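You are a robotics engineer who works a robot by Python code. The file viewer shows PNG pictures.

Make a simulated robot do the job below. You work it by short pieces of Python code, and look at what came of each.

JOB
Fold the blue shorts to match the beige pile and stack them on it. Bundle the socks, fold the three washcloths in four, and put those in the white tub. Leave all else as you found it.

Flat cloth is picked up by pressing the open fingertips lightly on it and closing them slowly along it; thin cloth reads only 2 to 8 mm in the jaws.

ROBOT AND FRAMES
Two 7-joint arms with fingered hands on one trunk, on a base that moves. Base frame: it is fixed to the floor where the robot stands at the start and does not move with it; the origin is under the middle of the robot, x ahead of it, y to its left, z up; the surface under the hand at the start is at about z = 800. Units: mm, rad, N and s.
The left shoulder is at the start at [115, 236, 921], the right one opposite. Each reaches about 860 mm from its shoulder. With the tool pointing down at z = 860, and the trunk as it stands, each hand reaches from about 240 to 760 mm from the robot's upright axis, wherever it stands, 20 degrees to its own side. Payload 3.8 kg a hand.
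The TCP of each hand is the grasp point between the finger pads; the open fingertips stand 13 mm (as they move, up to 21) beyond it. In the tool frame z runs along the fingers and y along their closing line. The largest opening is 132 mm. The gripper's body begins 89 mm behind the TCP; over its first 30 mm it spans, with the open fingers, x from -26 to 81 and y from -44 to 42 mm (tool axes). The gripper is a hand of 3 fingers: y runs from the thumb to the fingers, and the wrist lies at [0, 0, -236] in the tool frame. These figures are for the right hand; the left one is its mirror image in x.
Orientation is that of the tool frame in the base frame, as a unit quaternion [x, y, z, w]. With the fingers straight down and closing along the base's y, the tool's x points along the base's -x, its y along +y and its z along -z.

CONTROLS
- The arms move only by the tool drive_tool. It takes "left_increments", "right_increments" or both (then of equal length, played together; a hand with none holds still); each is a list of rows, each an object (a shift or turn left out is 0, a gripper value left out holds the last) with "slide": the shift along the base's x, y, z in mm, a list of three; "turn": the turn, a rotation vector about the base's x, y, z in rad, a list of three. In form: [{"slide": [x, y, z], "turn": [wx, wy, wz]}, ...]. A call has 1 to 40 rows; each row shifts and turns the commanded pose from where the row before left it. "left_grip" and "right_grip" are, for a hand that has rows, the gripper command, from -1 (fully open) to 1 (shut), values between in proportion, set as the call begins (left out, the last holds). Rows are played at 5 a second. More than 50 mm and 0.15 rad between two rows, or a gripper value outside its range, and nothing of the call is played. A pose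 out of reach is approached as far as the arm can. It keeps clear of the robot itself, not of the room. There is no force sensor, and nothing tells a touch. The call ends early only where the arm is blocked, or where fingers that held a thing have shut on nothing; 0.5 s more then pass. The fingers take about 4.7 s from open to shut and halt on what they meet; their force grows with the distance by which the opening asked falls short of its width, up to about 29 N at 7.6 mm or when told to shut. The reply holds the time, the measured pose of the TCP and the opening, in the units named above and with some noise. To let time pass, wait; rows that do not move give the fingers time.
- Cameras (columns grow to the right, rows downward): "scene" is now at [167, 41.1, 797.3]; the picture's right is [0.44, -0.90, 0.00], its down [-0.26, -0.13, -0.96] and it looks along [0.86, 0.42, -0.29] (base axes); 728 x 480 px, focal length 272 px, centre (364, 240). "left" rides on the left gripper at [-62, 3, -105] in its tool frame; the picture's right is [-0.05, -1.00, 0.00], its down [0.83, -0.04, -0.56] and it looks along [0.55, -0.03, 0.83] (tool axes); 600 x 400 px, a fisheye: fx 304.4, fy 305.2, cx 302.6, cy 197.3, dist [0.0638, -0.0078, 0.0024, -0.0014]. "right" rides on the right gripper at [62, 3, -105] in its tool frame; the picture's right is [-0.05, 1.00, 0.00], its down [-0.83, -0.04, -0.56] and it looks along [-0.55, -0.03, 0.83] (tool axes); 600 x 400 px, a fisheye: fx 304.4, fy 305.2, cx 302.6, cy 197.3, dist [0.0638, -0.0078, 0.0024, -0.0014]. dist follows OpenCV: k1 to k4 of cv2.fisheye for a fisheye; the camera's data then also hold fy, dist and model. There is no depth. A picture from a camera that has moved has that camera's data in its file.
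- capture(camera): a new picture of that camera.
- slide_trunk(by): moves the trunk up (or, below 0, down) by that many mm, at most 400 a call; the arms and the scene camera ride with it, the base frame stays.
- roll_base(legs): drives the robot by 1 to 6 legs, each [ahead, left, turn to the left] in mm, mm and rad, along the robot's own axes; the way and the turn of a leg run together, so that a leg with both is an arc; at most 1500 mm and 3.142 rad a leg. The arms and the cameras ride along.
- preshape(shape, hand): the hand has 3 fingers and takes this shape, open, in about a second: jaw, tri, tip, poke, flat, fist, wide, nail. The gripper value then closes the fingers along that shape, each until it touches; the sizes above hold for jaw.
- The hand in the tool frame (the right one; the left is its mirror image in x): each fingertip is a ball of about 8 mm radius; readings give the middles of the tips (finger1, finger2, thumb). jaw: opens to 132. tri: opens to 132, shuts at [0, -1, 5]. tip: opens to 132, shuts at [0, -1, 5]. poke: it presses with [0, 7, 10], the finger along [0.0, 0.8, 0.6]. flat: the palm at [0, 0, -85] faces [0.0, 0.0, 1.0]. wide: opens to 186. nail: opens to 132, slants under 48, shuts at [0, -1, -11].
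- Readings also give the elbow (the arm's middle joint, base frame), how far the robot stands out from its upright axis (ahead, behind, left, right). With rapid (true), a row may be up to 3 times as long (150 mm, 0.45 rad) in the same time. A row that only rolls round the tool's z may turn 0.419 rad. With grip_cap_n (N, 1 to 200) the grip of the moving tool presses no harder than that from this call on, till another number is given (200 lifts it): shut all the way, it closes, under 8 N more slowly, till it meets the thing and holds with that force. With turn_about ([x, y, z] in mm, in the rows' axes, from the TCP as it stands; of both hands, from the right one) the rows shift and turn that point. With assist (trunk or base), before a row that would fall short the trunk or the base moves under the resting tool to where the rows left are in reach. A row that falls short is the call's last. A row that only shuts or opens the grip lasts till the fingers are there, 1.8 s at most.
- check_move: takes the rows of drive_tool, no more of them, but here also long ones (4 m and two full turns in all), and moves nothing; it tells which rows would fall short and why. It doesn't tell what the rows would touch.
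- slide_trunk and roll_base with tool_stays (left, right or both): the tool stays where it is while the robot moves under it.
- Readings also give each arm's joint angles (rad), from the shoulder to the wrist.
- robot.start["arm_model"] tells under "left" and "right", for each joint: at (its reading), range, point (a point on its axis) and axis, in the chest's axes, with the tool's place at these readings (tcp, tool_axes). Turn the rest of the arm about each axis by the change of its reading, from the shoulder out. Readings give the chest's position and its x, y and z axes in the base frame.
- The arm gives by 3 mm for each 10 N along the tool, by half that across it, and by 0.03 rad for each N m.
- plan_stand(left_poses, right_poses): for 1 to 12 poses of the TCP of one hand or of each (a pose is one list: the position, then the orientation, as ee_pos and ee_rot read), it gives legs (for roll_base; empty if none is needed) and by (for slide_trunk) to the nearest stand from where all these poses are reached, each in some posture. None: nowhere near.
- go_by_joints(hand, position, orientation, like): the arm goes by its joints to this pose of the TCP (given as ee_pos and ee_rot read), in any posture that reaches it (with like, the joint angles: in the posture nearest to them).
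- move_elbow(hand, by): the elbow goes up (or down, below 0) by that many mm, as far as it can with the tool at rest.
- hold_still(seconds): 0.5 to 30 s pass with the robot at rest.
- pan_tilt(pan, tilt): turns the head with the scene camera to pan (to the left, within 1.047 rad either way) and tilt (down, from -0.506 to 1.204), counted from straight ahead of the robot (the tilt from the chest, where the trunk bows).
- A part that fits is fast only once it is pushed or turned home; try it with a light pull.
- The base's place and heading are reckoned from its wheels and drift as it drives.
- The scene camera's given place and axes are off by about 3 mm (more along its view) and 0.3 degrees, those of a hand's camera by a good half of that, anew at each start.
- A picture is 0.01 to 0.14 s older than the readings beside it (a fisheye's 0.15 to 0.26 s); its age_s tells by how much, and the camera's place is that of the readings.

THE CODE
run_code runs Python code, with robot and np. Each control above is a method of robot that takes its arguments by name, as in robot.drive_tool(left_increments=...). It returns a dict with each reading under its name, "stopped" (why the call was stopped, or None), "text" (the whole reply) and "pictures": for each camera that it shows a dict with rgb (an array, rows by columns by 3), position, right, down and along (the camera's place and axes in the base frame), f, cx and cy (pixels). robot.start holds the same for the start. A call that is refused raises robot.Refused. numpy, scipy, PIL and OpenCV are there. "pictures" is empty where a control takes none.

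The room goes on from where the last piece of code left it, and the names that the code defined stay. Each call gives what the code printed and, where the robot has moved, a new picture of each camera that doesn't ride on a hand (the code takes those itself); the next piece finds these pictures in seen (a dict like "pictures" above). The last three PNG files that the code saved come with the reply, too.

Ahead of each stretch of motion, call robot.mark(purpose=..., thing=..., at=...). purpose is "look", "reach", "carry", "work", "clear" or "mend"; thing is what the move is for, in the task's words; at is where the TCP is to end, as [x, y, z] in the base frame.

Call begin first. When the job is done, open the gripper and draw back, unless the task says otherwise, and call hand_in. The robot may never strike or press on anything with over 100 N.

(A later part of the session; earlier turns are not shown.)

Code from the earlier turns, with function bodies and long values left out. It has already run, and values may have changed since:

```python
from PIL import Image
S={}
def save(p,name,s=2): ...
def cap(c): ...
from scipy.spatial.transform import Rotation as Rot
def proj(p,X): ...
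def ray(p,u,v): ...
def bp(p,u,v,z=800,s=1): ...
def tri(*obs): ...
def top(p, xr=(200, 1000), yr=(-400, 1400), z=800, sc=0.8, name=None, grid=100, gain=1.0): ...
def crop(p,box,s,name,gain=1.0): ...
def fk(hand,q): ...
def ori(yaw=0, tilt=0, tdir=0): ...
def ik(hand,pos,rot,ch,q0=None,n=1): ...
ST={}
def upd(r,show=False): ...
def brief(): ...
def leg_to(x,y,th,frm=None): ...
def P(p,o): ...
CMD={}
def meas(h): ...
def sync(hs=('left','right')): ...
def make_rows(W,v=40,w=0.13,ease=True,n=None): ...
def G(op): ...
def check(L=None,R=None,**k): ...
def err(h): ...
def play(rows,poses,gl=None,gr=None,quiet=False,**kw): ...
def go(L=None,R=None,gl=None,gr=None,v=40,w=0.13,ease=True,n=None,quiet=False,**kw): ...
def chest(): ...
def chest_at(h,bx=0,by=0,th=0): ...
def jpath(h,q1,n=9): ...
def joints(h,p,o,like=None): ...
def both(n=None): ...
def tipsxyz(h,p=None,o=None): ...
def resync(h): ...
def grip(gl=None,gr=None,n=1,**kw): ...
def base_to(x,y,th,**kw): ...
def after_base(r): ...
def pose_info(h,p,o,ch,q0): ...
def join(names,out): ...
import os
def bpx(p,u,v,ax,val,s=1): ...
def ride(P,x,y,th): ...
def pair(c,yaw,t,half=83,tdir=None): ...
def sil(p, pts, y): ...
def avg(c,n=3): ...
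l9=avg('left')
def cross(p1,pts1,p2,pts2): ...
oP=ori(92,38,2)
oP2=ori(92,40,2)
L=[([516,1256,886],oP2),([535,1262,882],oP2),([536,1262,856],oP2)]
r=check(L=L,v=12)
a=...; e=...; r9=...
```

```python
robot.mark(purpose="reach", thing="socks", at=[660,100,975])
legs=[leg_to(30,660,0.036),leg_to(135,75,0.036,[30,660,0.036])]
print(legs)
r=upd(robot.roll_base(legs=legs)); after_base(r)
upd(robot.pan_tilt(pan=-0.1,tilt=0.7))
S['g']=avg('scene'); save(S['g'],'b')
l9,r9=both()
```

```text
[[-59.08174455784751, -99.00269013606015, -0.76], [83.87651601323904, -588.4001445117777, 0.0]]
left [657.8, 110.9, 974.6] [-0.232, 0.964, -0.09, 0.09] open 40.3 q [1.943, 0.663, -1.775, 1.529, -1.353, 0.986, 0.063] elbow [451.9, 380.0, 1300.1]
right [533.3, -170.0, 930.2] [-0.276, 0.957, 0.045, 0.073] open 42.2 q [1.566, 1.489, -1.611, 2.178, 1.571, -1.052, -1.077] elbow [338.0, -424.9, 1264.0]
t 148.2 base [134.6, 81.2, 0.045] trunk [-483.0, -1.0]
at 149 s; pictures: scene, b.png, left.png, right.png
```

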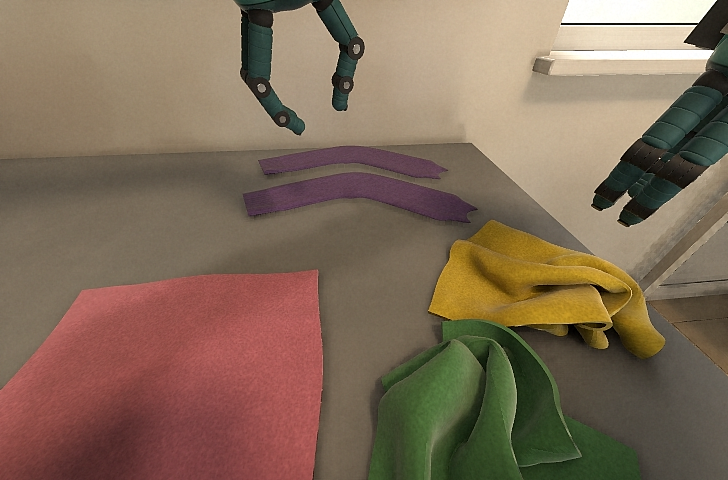

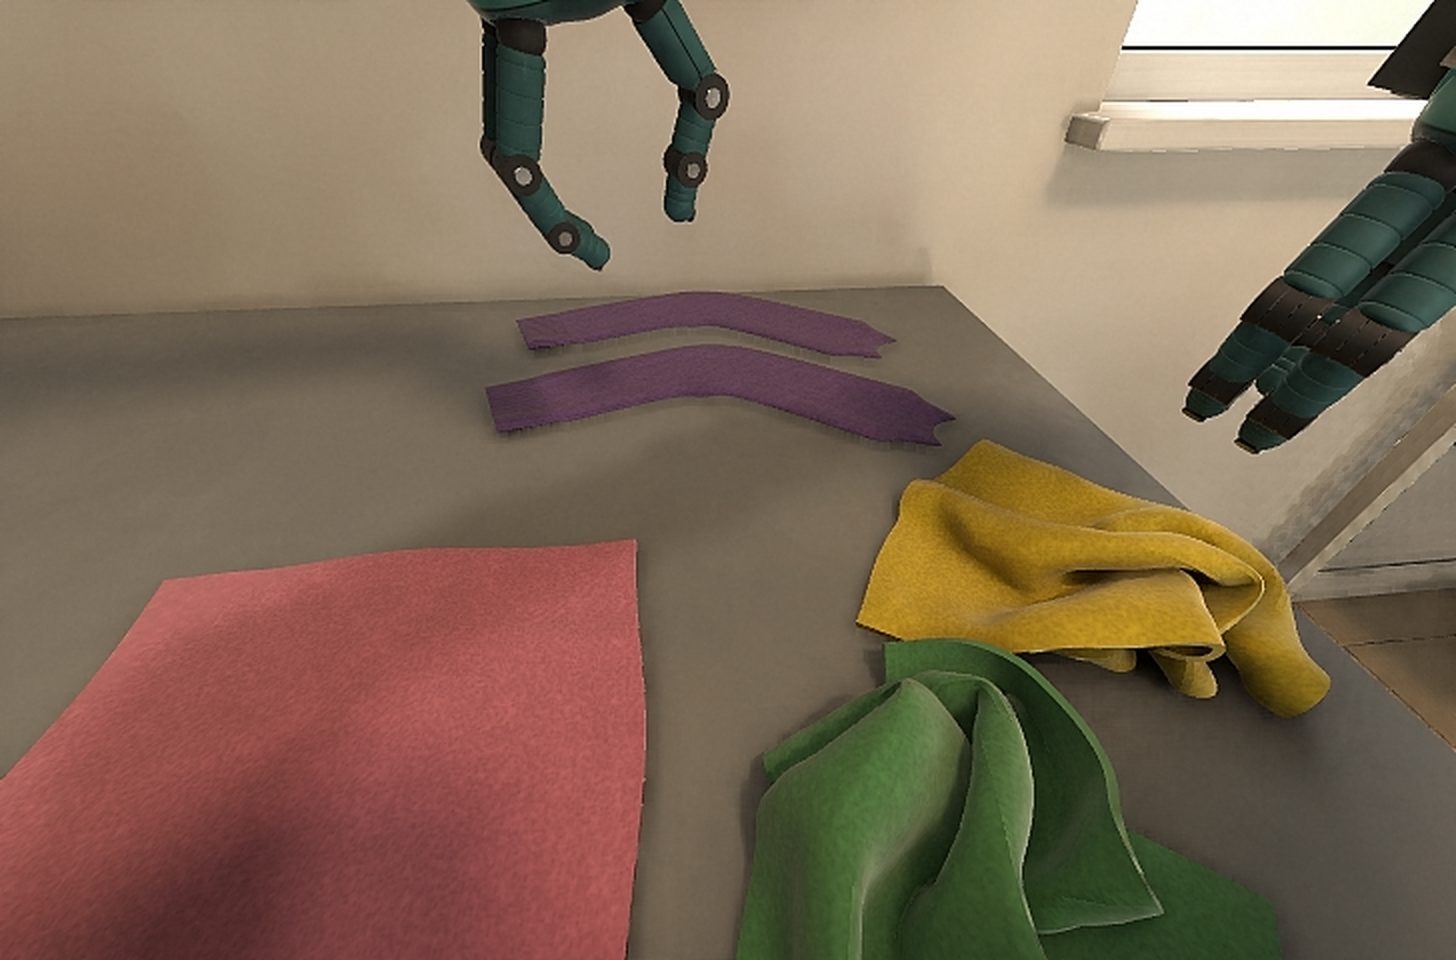

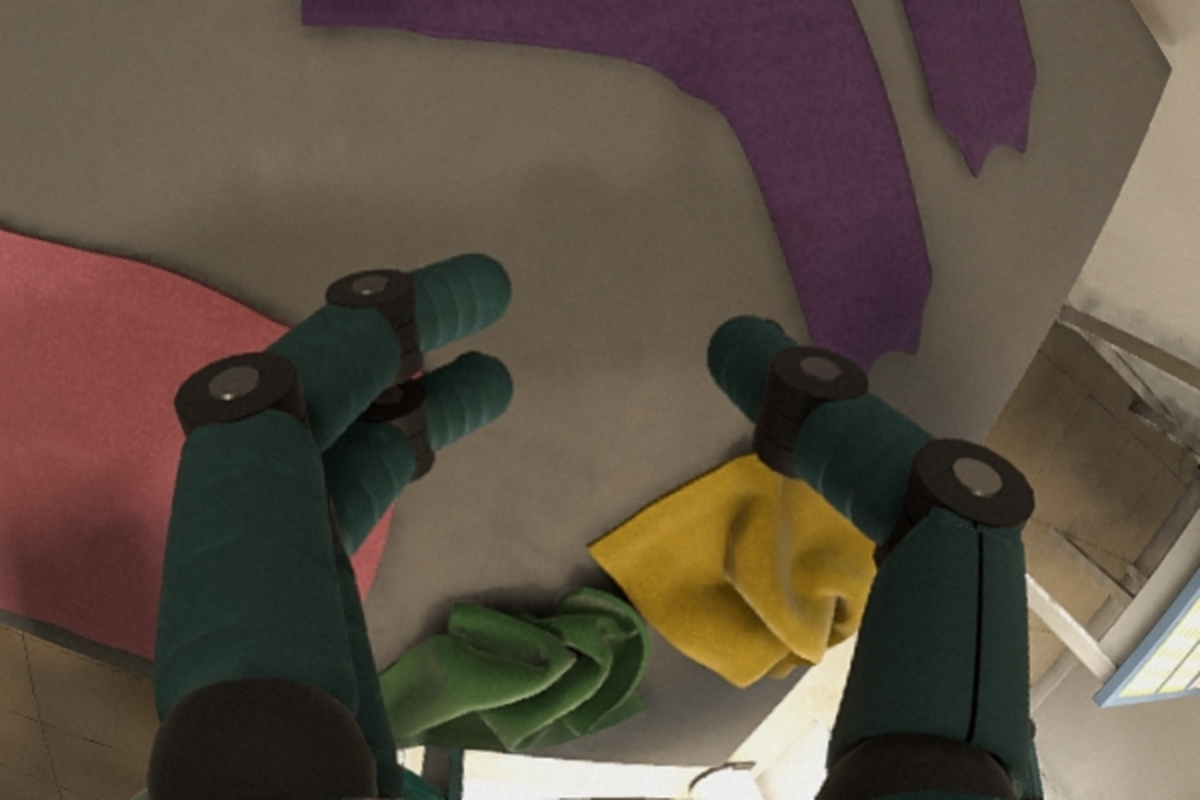

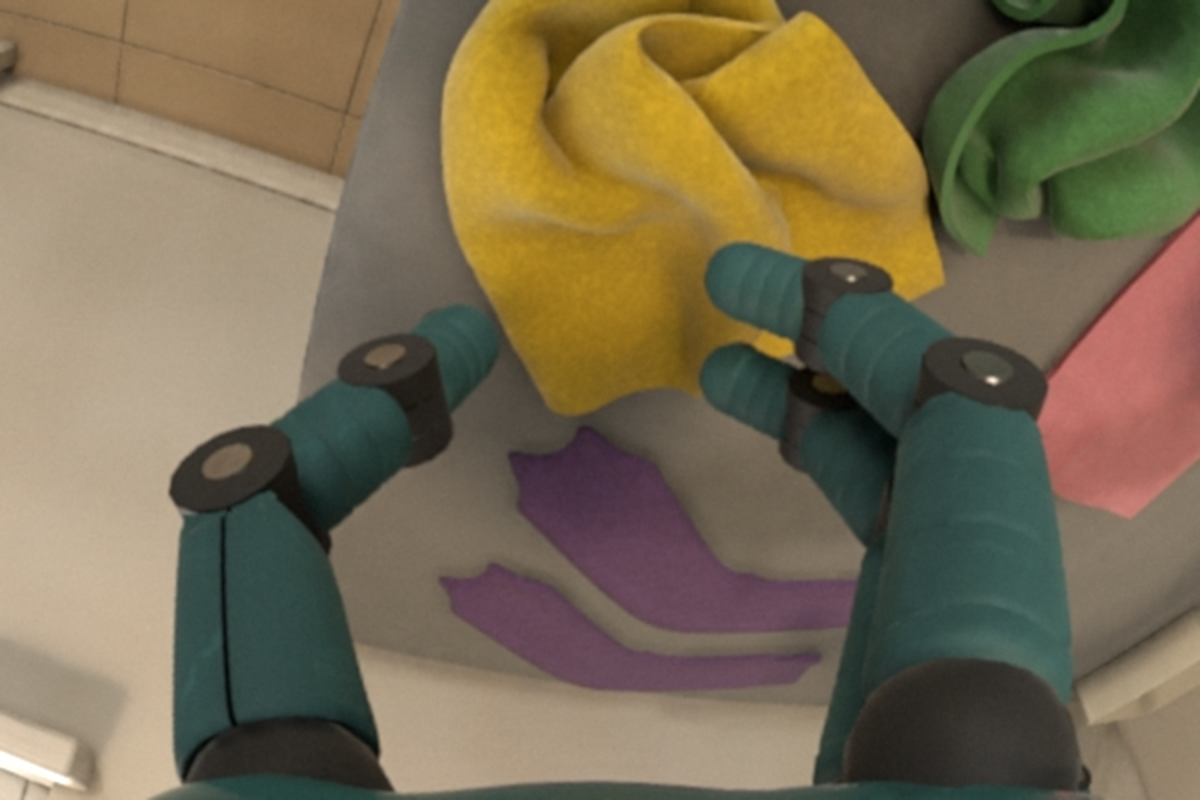

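```python
g=S['g']; S['l10'],S['r10']=l9,r9
top(g,xr=(260,1020),yr=(-300,420),z=807,sc=1.4,grid=50,name='t1',gain=1.4)
print('B toe tips',tri((g,896,340,2),(l9,1026,152,2),(r9,440,579,2)),tri((g,880,357,2),(l9,977,178,2),(r9,492,563,2)))
print('A toe tips',tri((g,956,419,2),(l9,917,352,2),(r9,509,453,2)))
print('A cuff near',tri((g,497,431,2),(l9,302,24,2)))
print('table far corner',tri((g,943,286,2),(l9,1171,69,2)), 'near edge',bp(l9,80,632,804,2),bp(l9,600,757,804,2))
```

```text
B toe tips (array([ 838.6, -123. ,  810.1]), [4.5, 6.2, 1.9]) (array([802.7, -97.6, 809.6]), [4.5, 6.2, 1.8])
A toe tips (array([ 696.1, -130.9,  808.3]), [4.6, 6.4, 2.5])
A cuff near (array([692.7, 238.1, 807.6]), [3.8, 3.8])
table far corner (array([ 998.9, -233.1,  804.4]), [5.4, 5.4]) near edge [292.04644644 282.95022025 804.        ] [ 285.29132288 -137.29764227  804.        ]
at 149 s; pictures: t1.png
```

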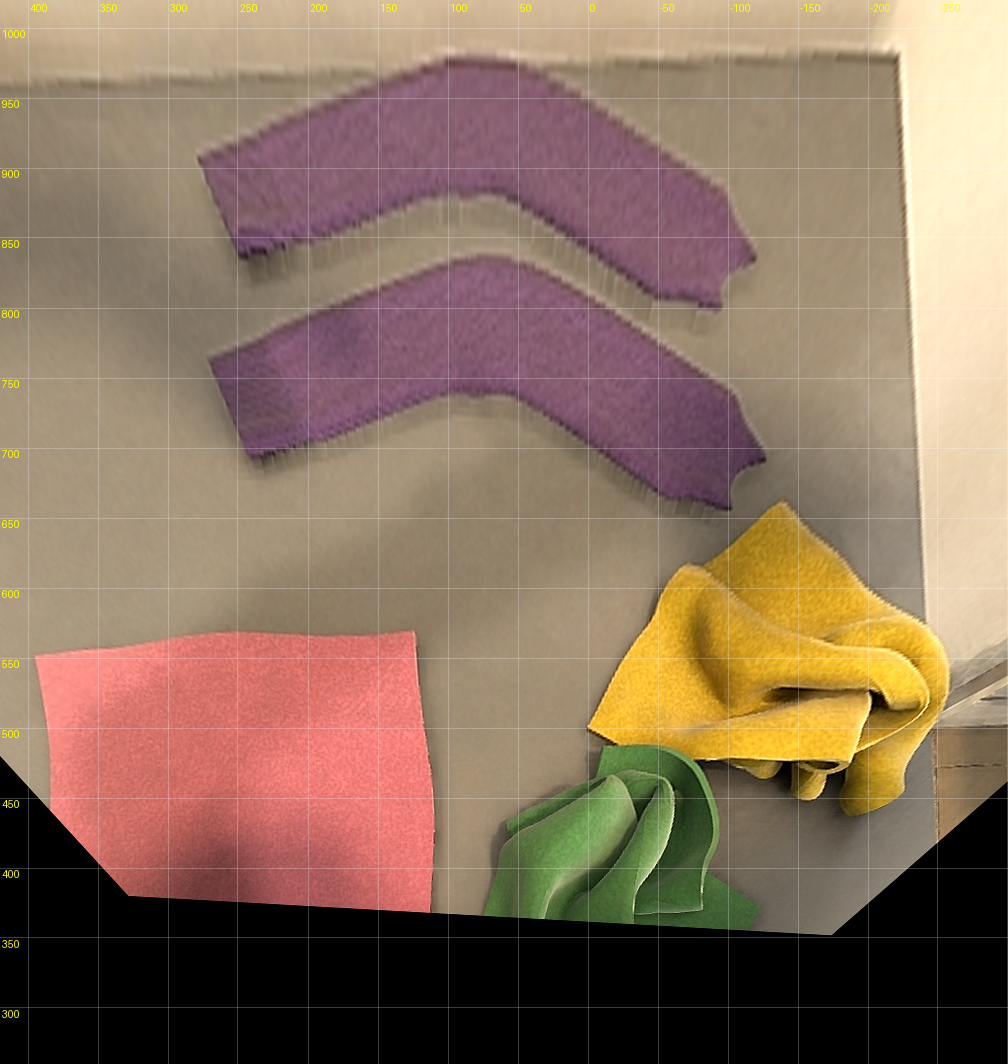

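```python
print('head cam when bowed',S['d']['position'])
robot.mark(purpose="reach", thing="far sock", at=[872,255,880])
upd(robot.pan_tilt(pan=0.1,tilt=0.42))
go(L=[([720,190,1030],ori(22,14,22))],R=[([690,-130,1000],ori(0,10,-20))],gl=36,gr=36,v=35,quiet=True)
r=upd(robot.slide_trunk(by=-85)); after_base(r); print(ST['chest position'],ST['chest axes'])
def oscoop(yaw,t_close,t_side):
    # t_close>0: thumb lower than fingers; t_side>0: fingers lean toward heading yaw (the tool's -x)
    return Rot.from_rotvec(np.array([np.sin(np.radians(yaw)),-np.cos(np.radians(yaw)),0])*np.radians(t_side))*ori(yaw,t_close,yaw+90)
oL=oscoop(22,-5,14); oR=oscoop(-32,6,8)
L=[([870,252,875],oL),([876,250,819],oL)]; R=[([828,-95,875],oR),([832,-95,819],oR)]
r=check(L=L,R=R)
```

```text
head cam when bowed [318.7 647.8 941.3]
left [719.9, 190.6, 946.4] [-0.188, 0.975, 0.022, 0.12] open 36.7 q [2.086, 0.845, -1.396, 1.534, -1.609, 1.532, -0.086] elbow [505.9, 422.0, 1174.0]
right [689.7, -129.4, 915.7] [0.0, 0.996, -0.028, 0.085] open 35.8 q [1.597, 1.159, -0.892, 1.815, 1.393, -1.731, -0.55] elbow [479.9, -354.1, 1090.0]
t 154.7 base [134.5, 81.3, 0.045] trunk [-398.0, 84.0]
[170.2, 80.7, 1098.0] [[0.9118, 0.0399, -0.4088], [-0.0438, 0.999, 0.0], [0.4084, 0.0179, 0.9126]]
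9 rows: every row is in reach
left fingertips at the last pose, as now bent (base frame): [[879.0, 279.0, 816.0], [857.0, 270.0, 811.0], [887.0, 225.0, 819.0]]
right fingertips at the last pose, as now bent (base frame): [[837.0, -67.0, 816.0], [857.0, -79.0, 819.0], [819.0, -118.0, 814.0]]
at 155 s; pictures: scene
```

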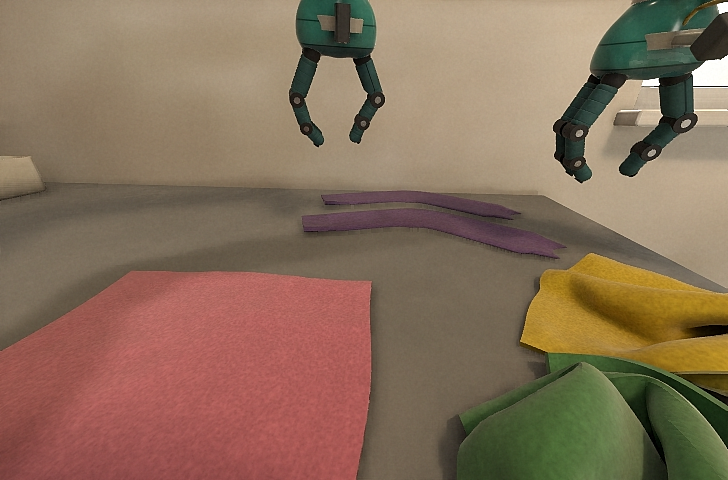

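```python
go(L=L[:1],R=R[:1],v=35)
def tops(lc=None,rc=None,z=808,half=100,gain=1.7,sc=3,grid=20):
    l=cap('left'); r=cap('right'); names=[]
    for p,c,n,h in((l,lc,'t1','left'),(r,rc,'t2','right')):
        if c is None: c=ST[h+'_ee_pos']
        top(p,xr=(round(c[0])-half,round(c[0])+half),yr=(round(c[1])-half,round(c[1])+half),z=z,sc=sc,grid=grid,name=n,gain=gain); names.append(n)
    join(names,'j')
    for n in names: os.remove(n+'.png')
    return l,r
l9,r9=tops()
```

```text
left [870.3, 252.2, 876.8] err [0.3 0.2 1.8] [ 0.001 -0.002 -0.002] open 36.7 tips [[-11.1, 26.0, 5.2], [12.2, 26.1, 4.9], [0.5, -27.1, 3.7]] q [1.955, 0.576, -1.375, 0.648, -1.616, 1.311, -0.733]
right [828.0, -94.8, 876.4] err [0.  0.2 1.4] [ 0.     0.007 -0.002] open 35.8 tips [[11.9, 26.7, 6.6], [-11.6, 25.8, 6.2], [-0.1, -27.3, 4.4]] q [1.702, 0.794, -0.92, 1.059, 1.241, -1.59, -0.396]
t 157.3 trunk [-398.0, 84.0]
at 157 s; pictures: scene, j.png
```

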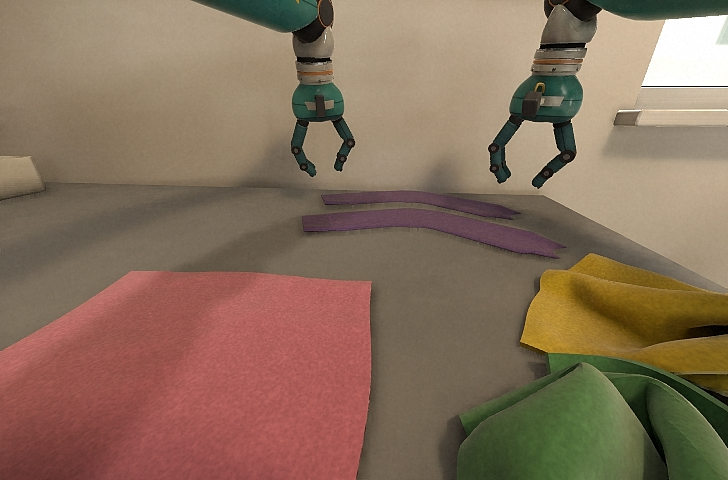

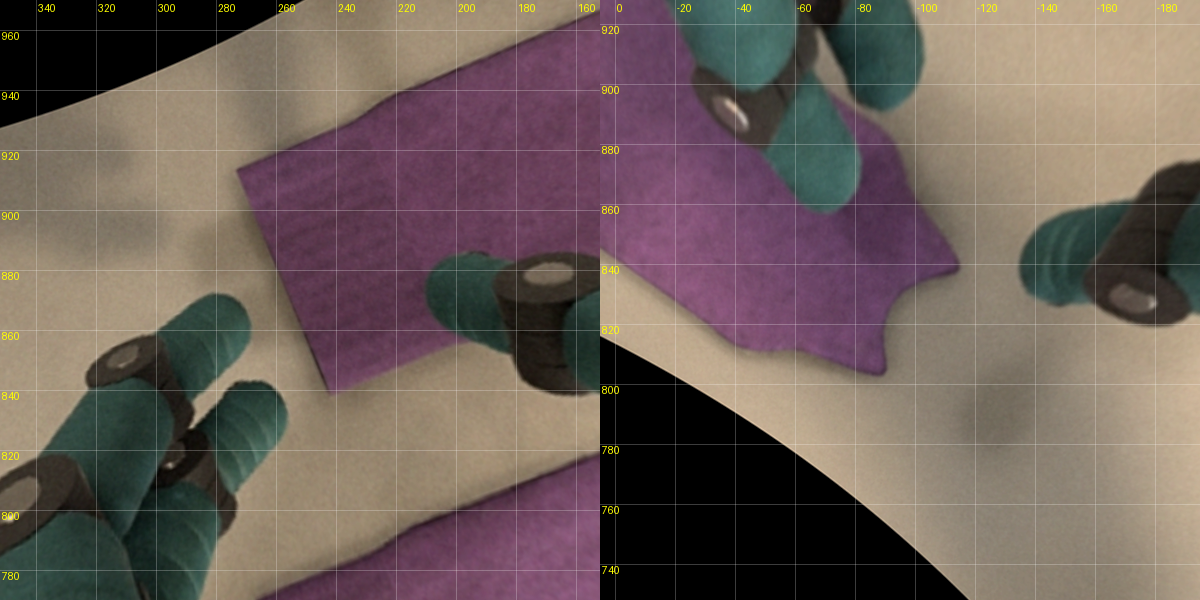

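```python
sync()
go(L=[([879,244,842],oL),([879,244,820],oL)],R=[([834,-80,842],oR),([834,-80,818],oR)],v=12)
l9,r9=both()
```

```text
left [878.4, 244.4, 820.6] err [-0.6  0.4  0.6] [ 0.001 -0.     0.   ] open 36.7 tips [[-11.1, 26.0, 5.2], [12.2, 26.1, 4.9], [0.5, -27.1, 3.7]] q [1.894, 0.433, -1.377, 0.419, -1.618, 1.225, -0.833]
right [834.1, -80.7, 819.6] err [ 0.1 -0.7  1.6] [ 0.002 -0.002  0.   ] open 36.0 tips [[11.9, 26.7, 6.6], [-11.6, 25.8, 6.2], [-0.1, -27.3, 4.4]] q [1.641, 0.719, -0.939, 0.995, 1.185, -1.487, -0.401]
t 159.1 trunk [-398.0, 84.0]
at 159 s; pictures: scene, left.png, right.png
```

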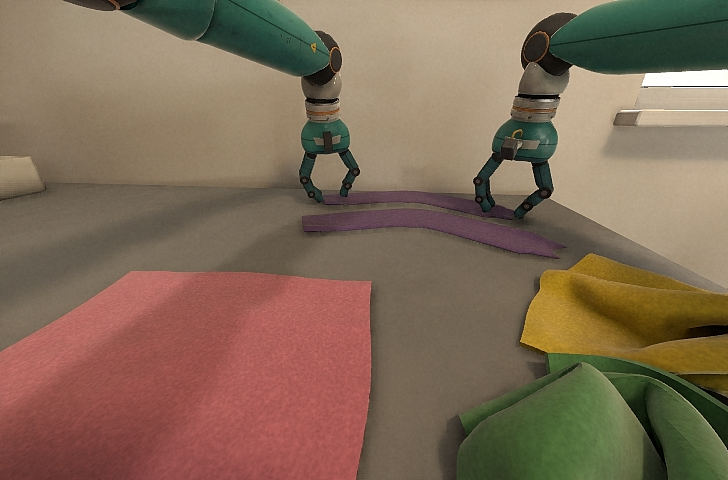

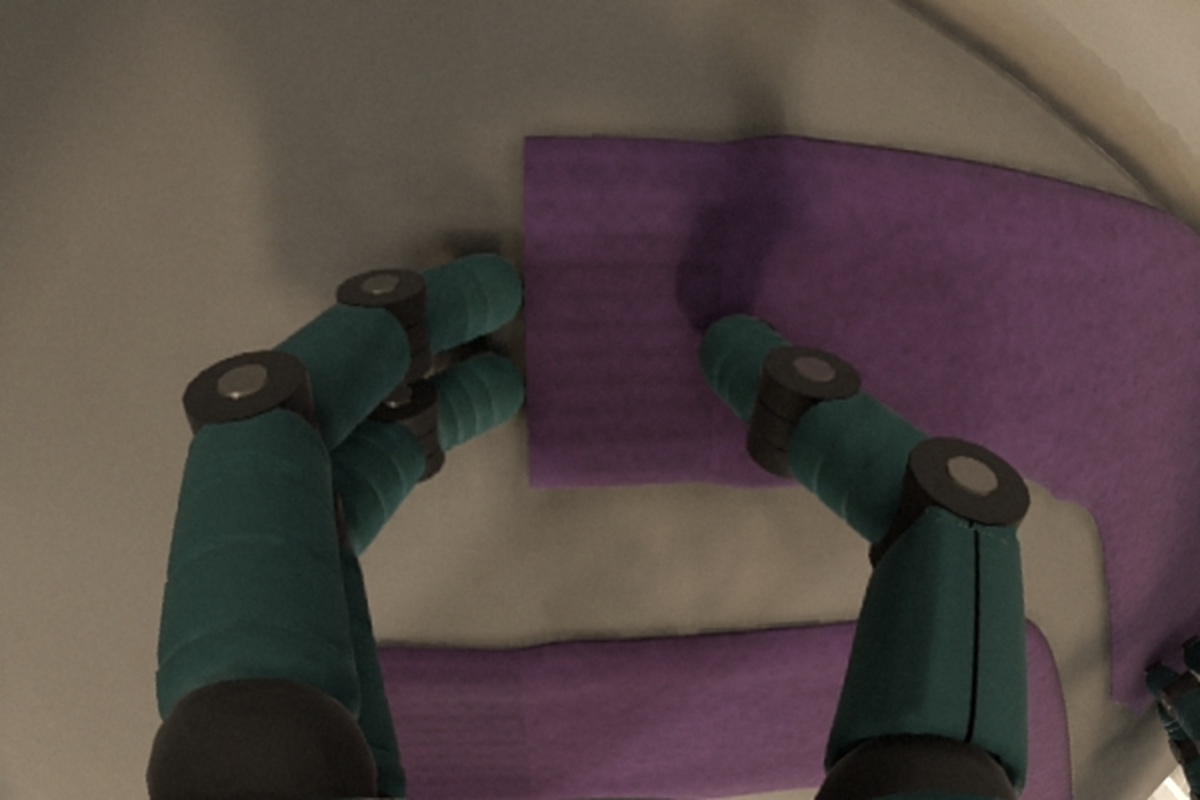

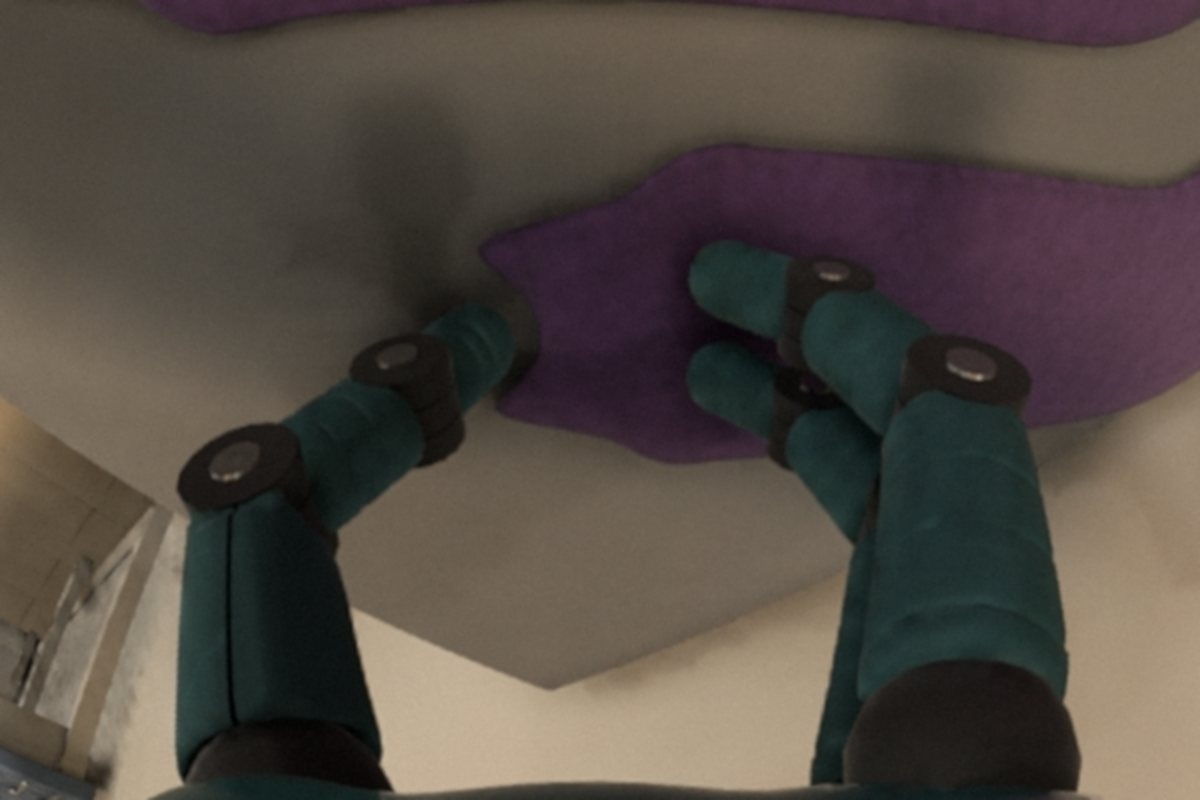

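```python
def ydir(yaw): return np.array([-np.sin(np.radians(yaw)),np.cos(np.radians(yaw)),0])
robot.mark(purpose="work", thing="pinch the far sock's ends", at=[884,230,817])
go(L=[([879,244,817],oscoop(22,0,14))],n=2,ease=False,quiet=True)
go(L=[(np.array([878,244,817])-15*ydir(22),oscoop(22,-3,14))],R=[(np.array([834,-80,817])+16*ydir(-32),oscoop(-32,13,8))],gl=0,gr=0,n=7,ease=False,quiet=True)
grip(0,0)
l9,r9=both()
```

```text
left [880.9, 231.0, 818.4] err [-2.7  0.9  1.4] [-0.035 -0.014 -0.003] open 0.0 [[-11.5, -2.9, 3.7], [12.7, 6.6, 4.8], [-0.6, -0.4, 4.3]]
right [842.6, -66.0, 818.8] err [0.1 0.4 1.8] [ 0.004 -0.004  0.005] open 0.0 [[11.9, -2.9, 2.0], [-11.9, -3.0, 2.4], [-0.5, -1.2, 0.9]]
t 162.3
at 163 s; pictures: scene, left.png, right.png
```

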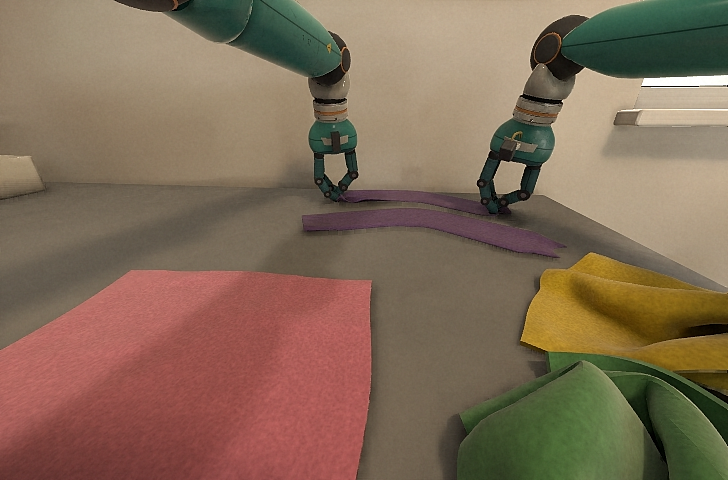

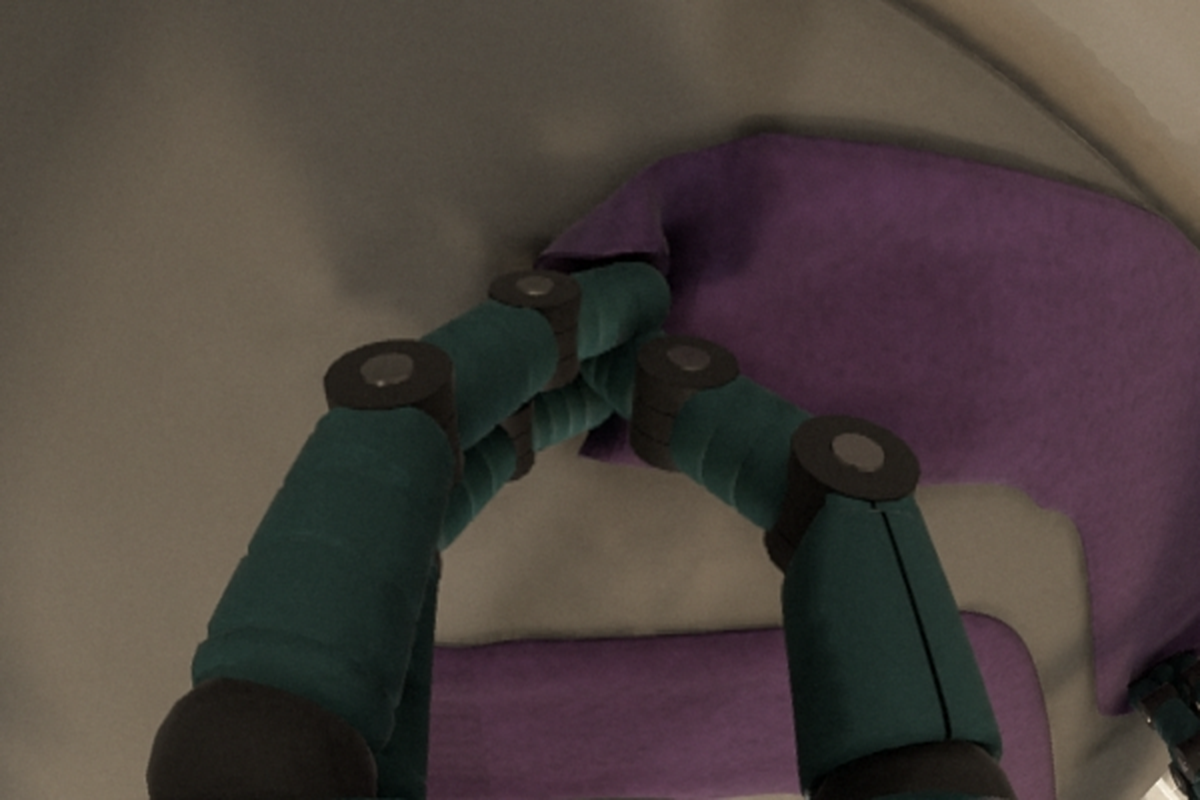

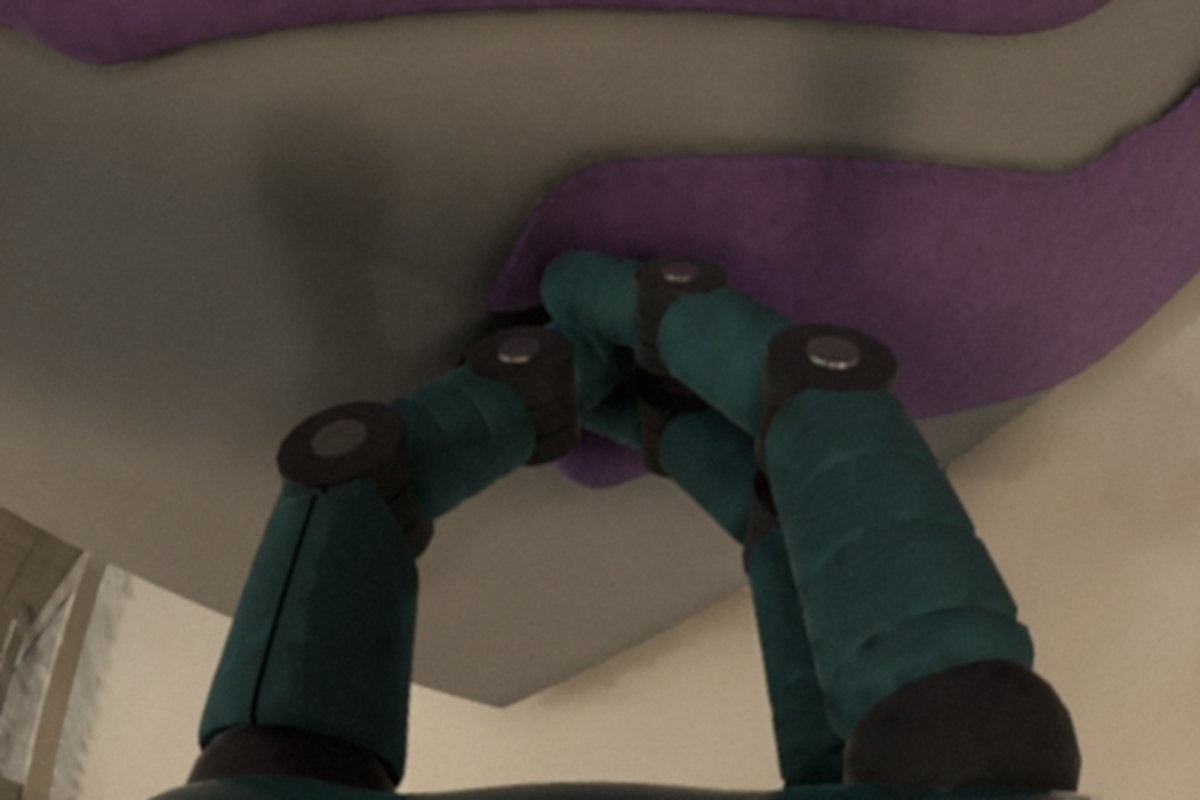

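```python
go(L=[(CMD['left'][0]+[-4,0,25],None)],R=[(CMD['right'][0]+[-4,0,25],None)],v=10)
l9,r9=both()
```

```text
left [877.1, 231.4, 842.6] err [-2.5  1.3  0.6] [-0.033 -0.013 -0.003] open 0.0 tips [[-12.3, -2.1, 4.6], [12.2, 6.0, 5.5], [-0.3, -2.2, 4.7]] q [1.92, 0.443, -1.339, 0.464, -1.655, 1.269, -0.785]
right [838.1, -67.2, 842.0] err [-0.4 -0.8  0. ] [ 0.003 -0.002  0.003] open 0.0 tips [[11.2, 0.3, 4.3], [-12.2, 0.8, 4.3], [-0.6, -1.9, 2.1]] q [1.627, 0.782, -0.915, 1.096, 1.244, -1.419, -0.38]
t 164.0 trunk [-398.0, 84.0]
at 164 s; pictures: scene, left.png, right.png
```

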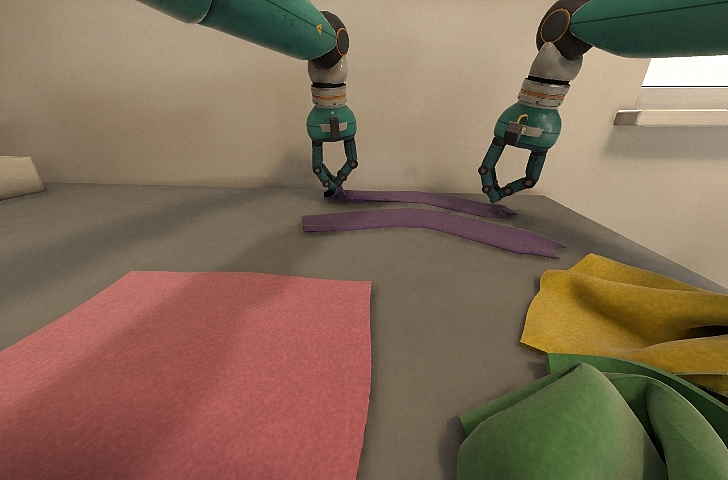

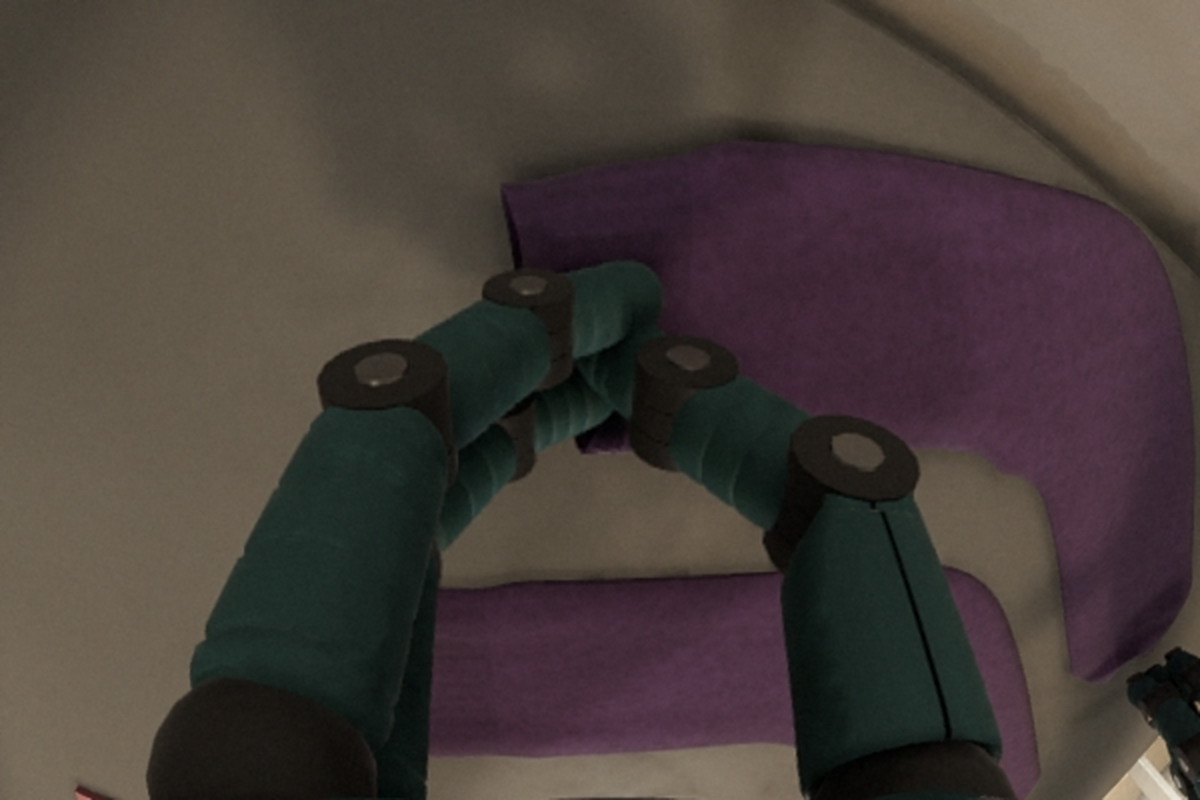

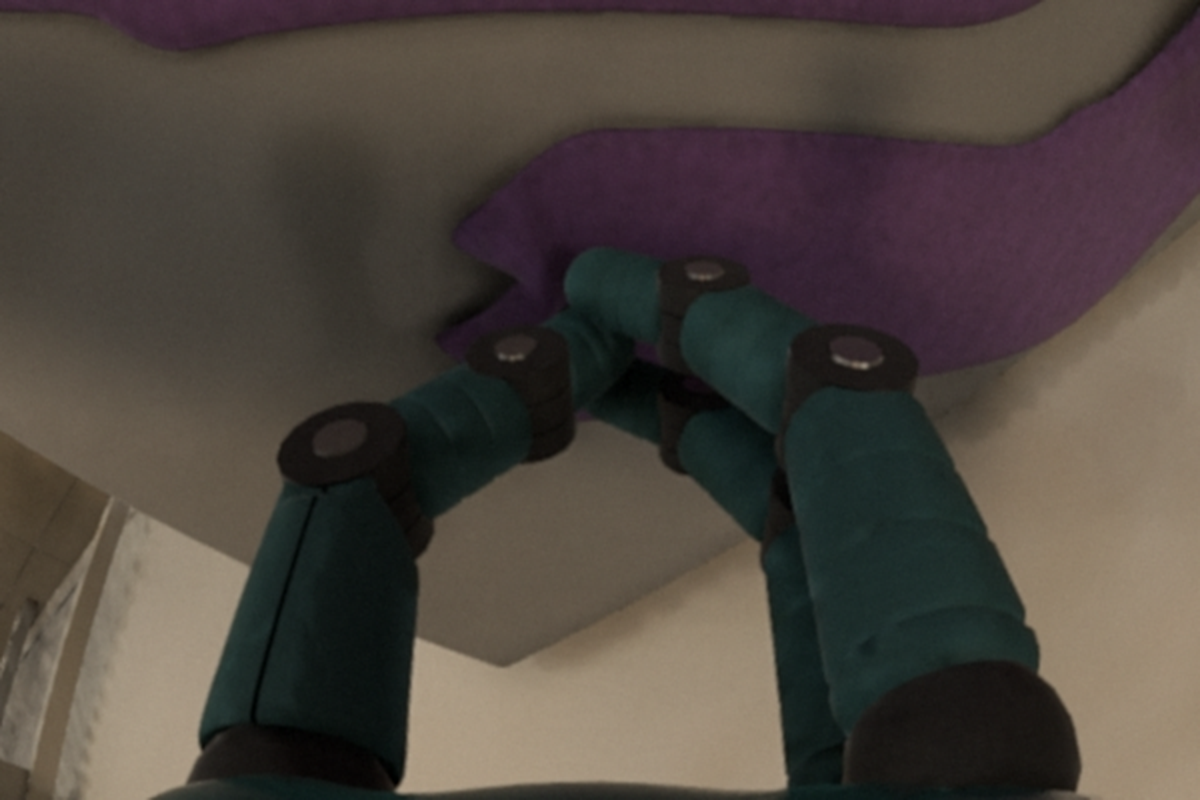

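```python
e=avg('scene'); crop(e,(290,150,410,230),10,'c1',1.6); l9=avg('left'); crop(l9,(210,60,410,260),5,'c2',2.0)
```

```text
at 164 s; pictures: c1.png, c2.png
```

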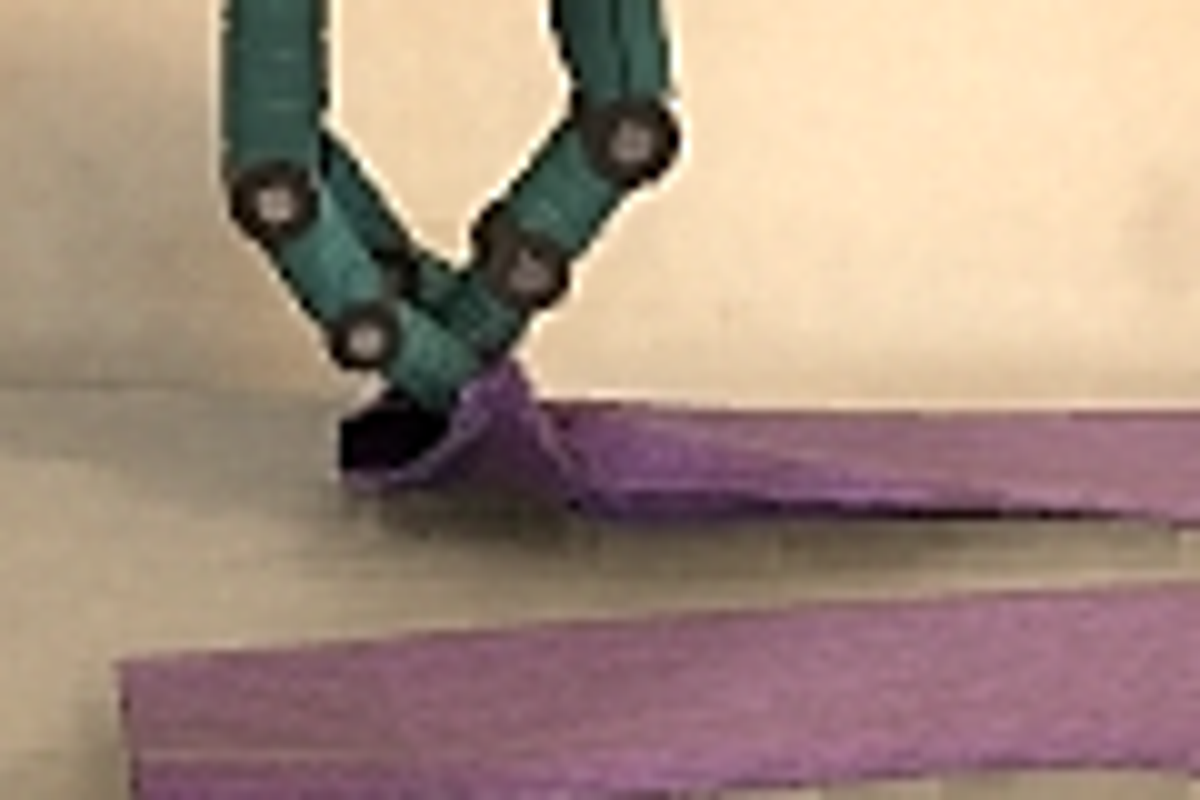

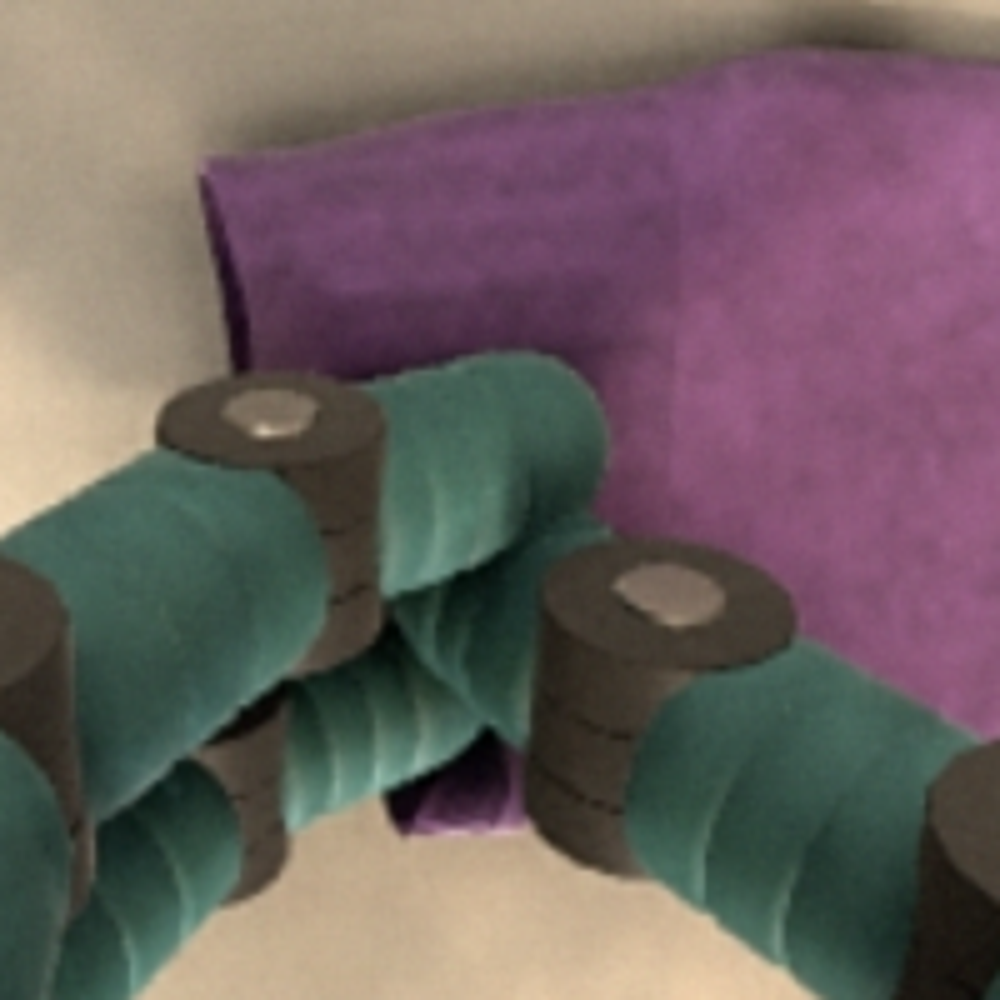

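```python
robot.mark(purpose="mend", thing="far sock, grip the toe anew", at=[848,-56,818])
oR=oscoop(-32,2,5)
go(R=[([846,-58,846],oR)],gr=52,n=9,ease=False,quiet=True)
go(R=[([848,-55,817.5],oR)],v=8)
r9=cap('right'); save(r9,'c1')
grip(gr=0)
l9,r9=both()
```

```text
right [847.7, -55.3, 817.8] err [-0.3 -0.3  0.3] [ 0.002 -0.001 -0.001] open 51.6 tips [[11.4, 33.9, 4.5], [-11.7, 34.3, 5.1], [0.4, -34.6, 3.7]] q [1.77, 0.529, -0.991, 0.613, 1.215, -1.503, -0.541]
t 168.3 trunk [-398.0, 84.0]
right [847.7, -55.2, 817.8] err [-0.3 -0.2  0.3] [ 0.002 -0.001 -0.001] open 0.0 [[12.2, 6.7, 4.8], [-11.6, 5.9, 5.5], [0.1, -8.2, 4.0]]
t 171.4
at 171 s; pictures: scene, c1.png, left.png, right.png
```

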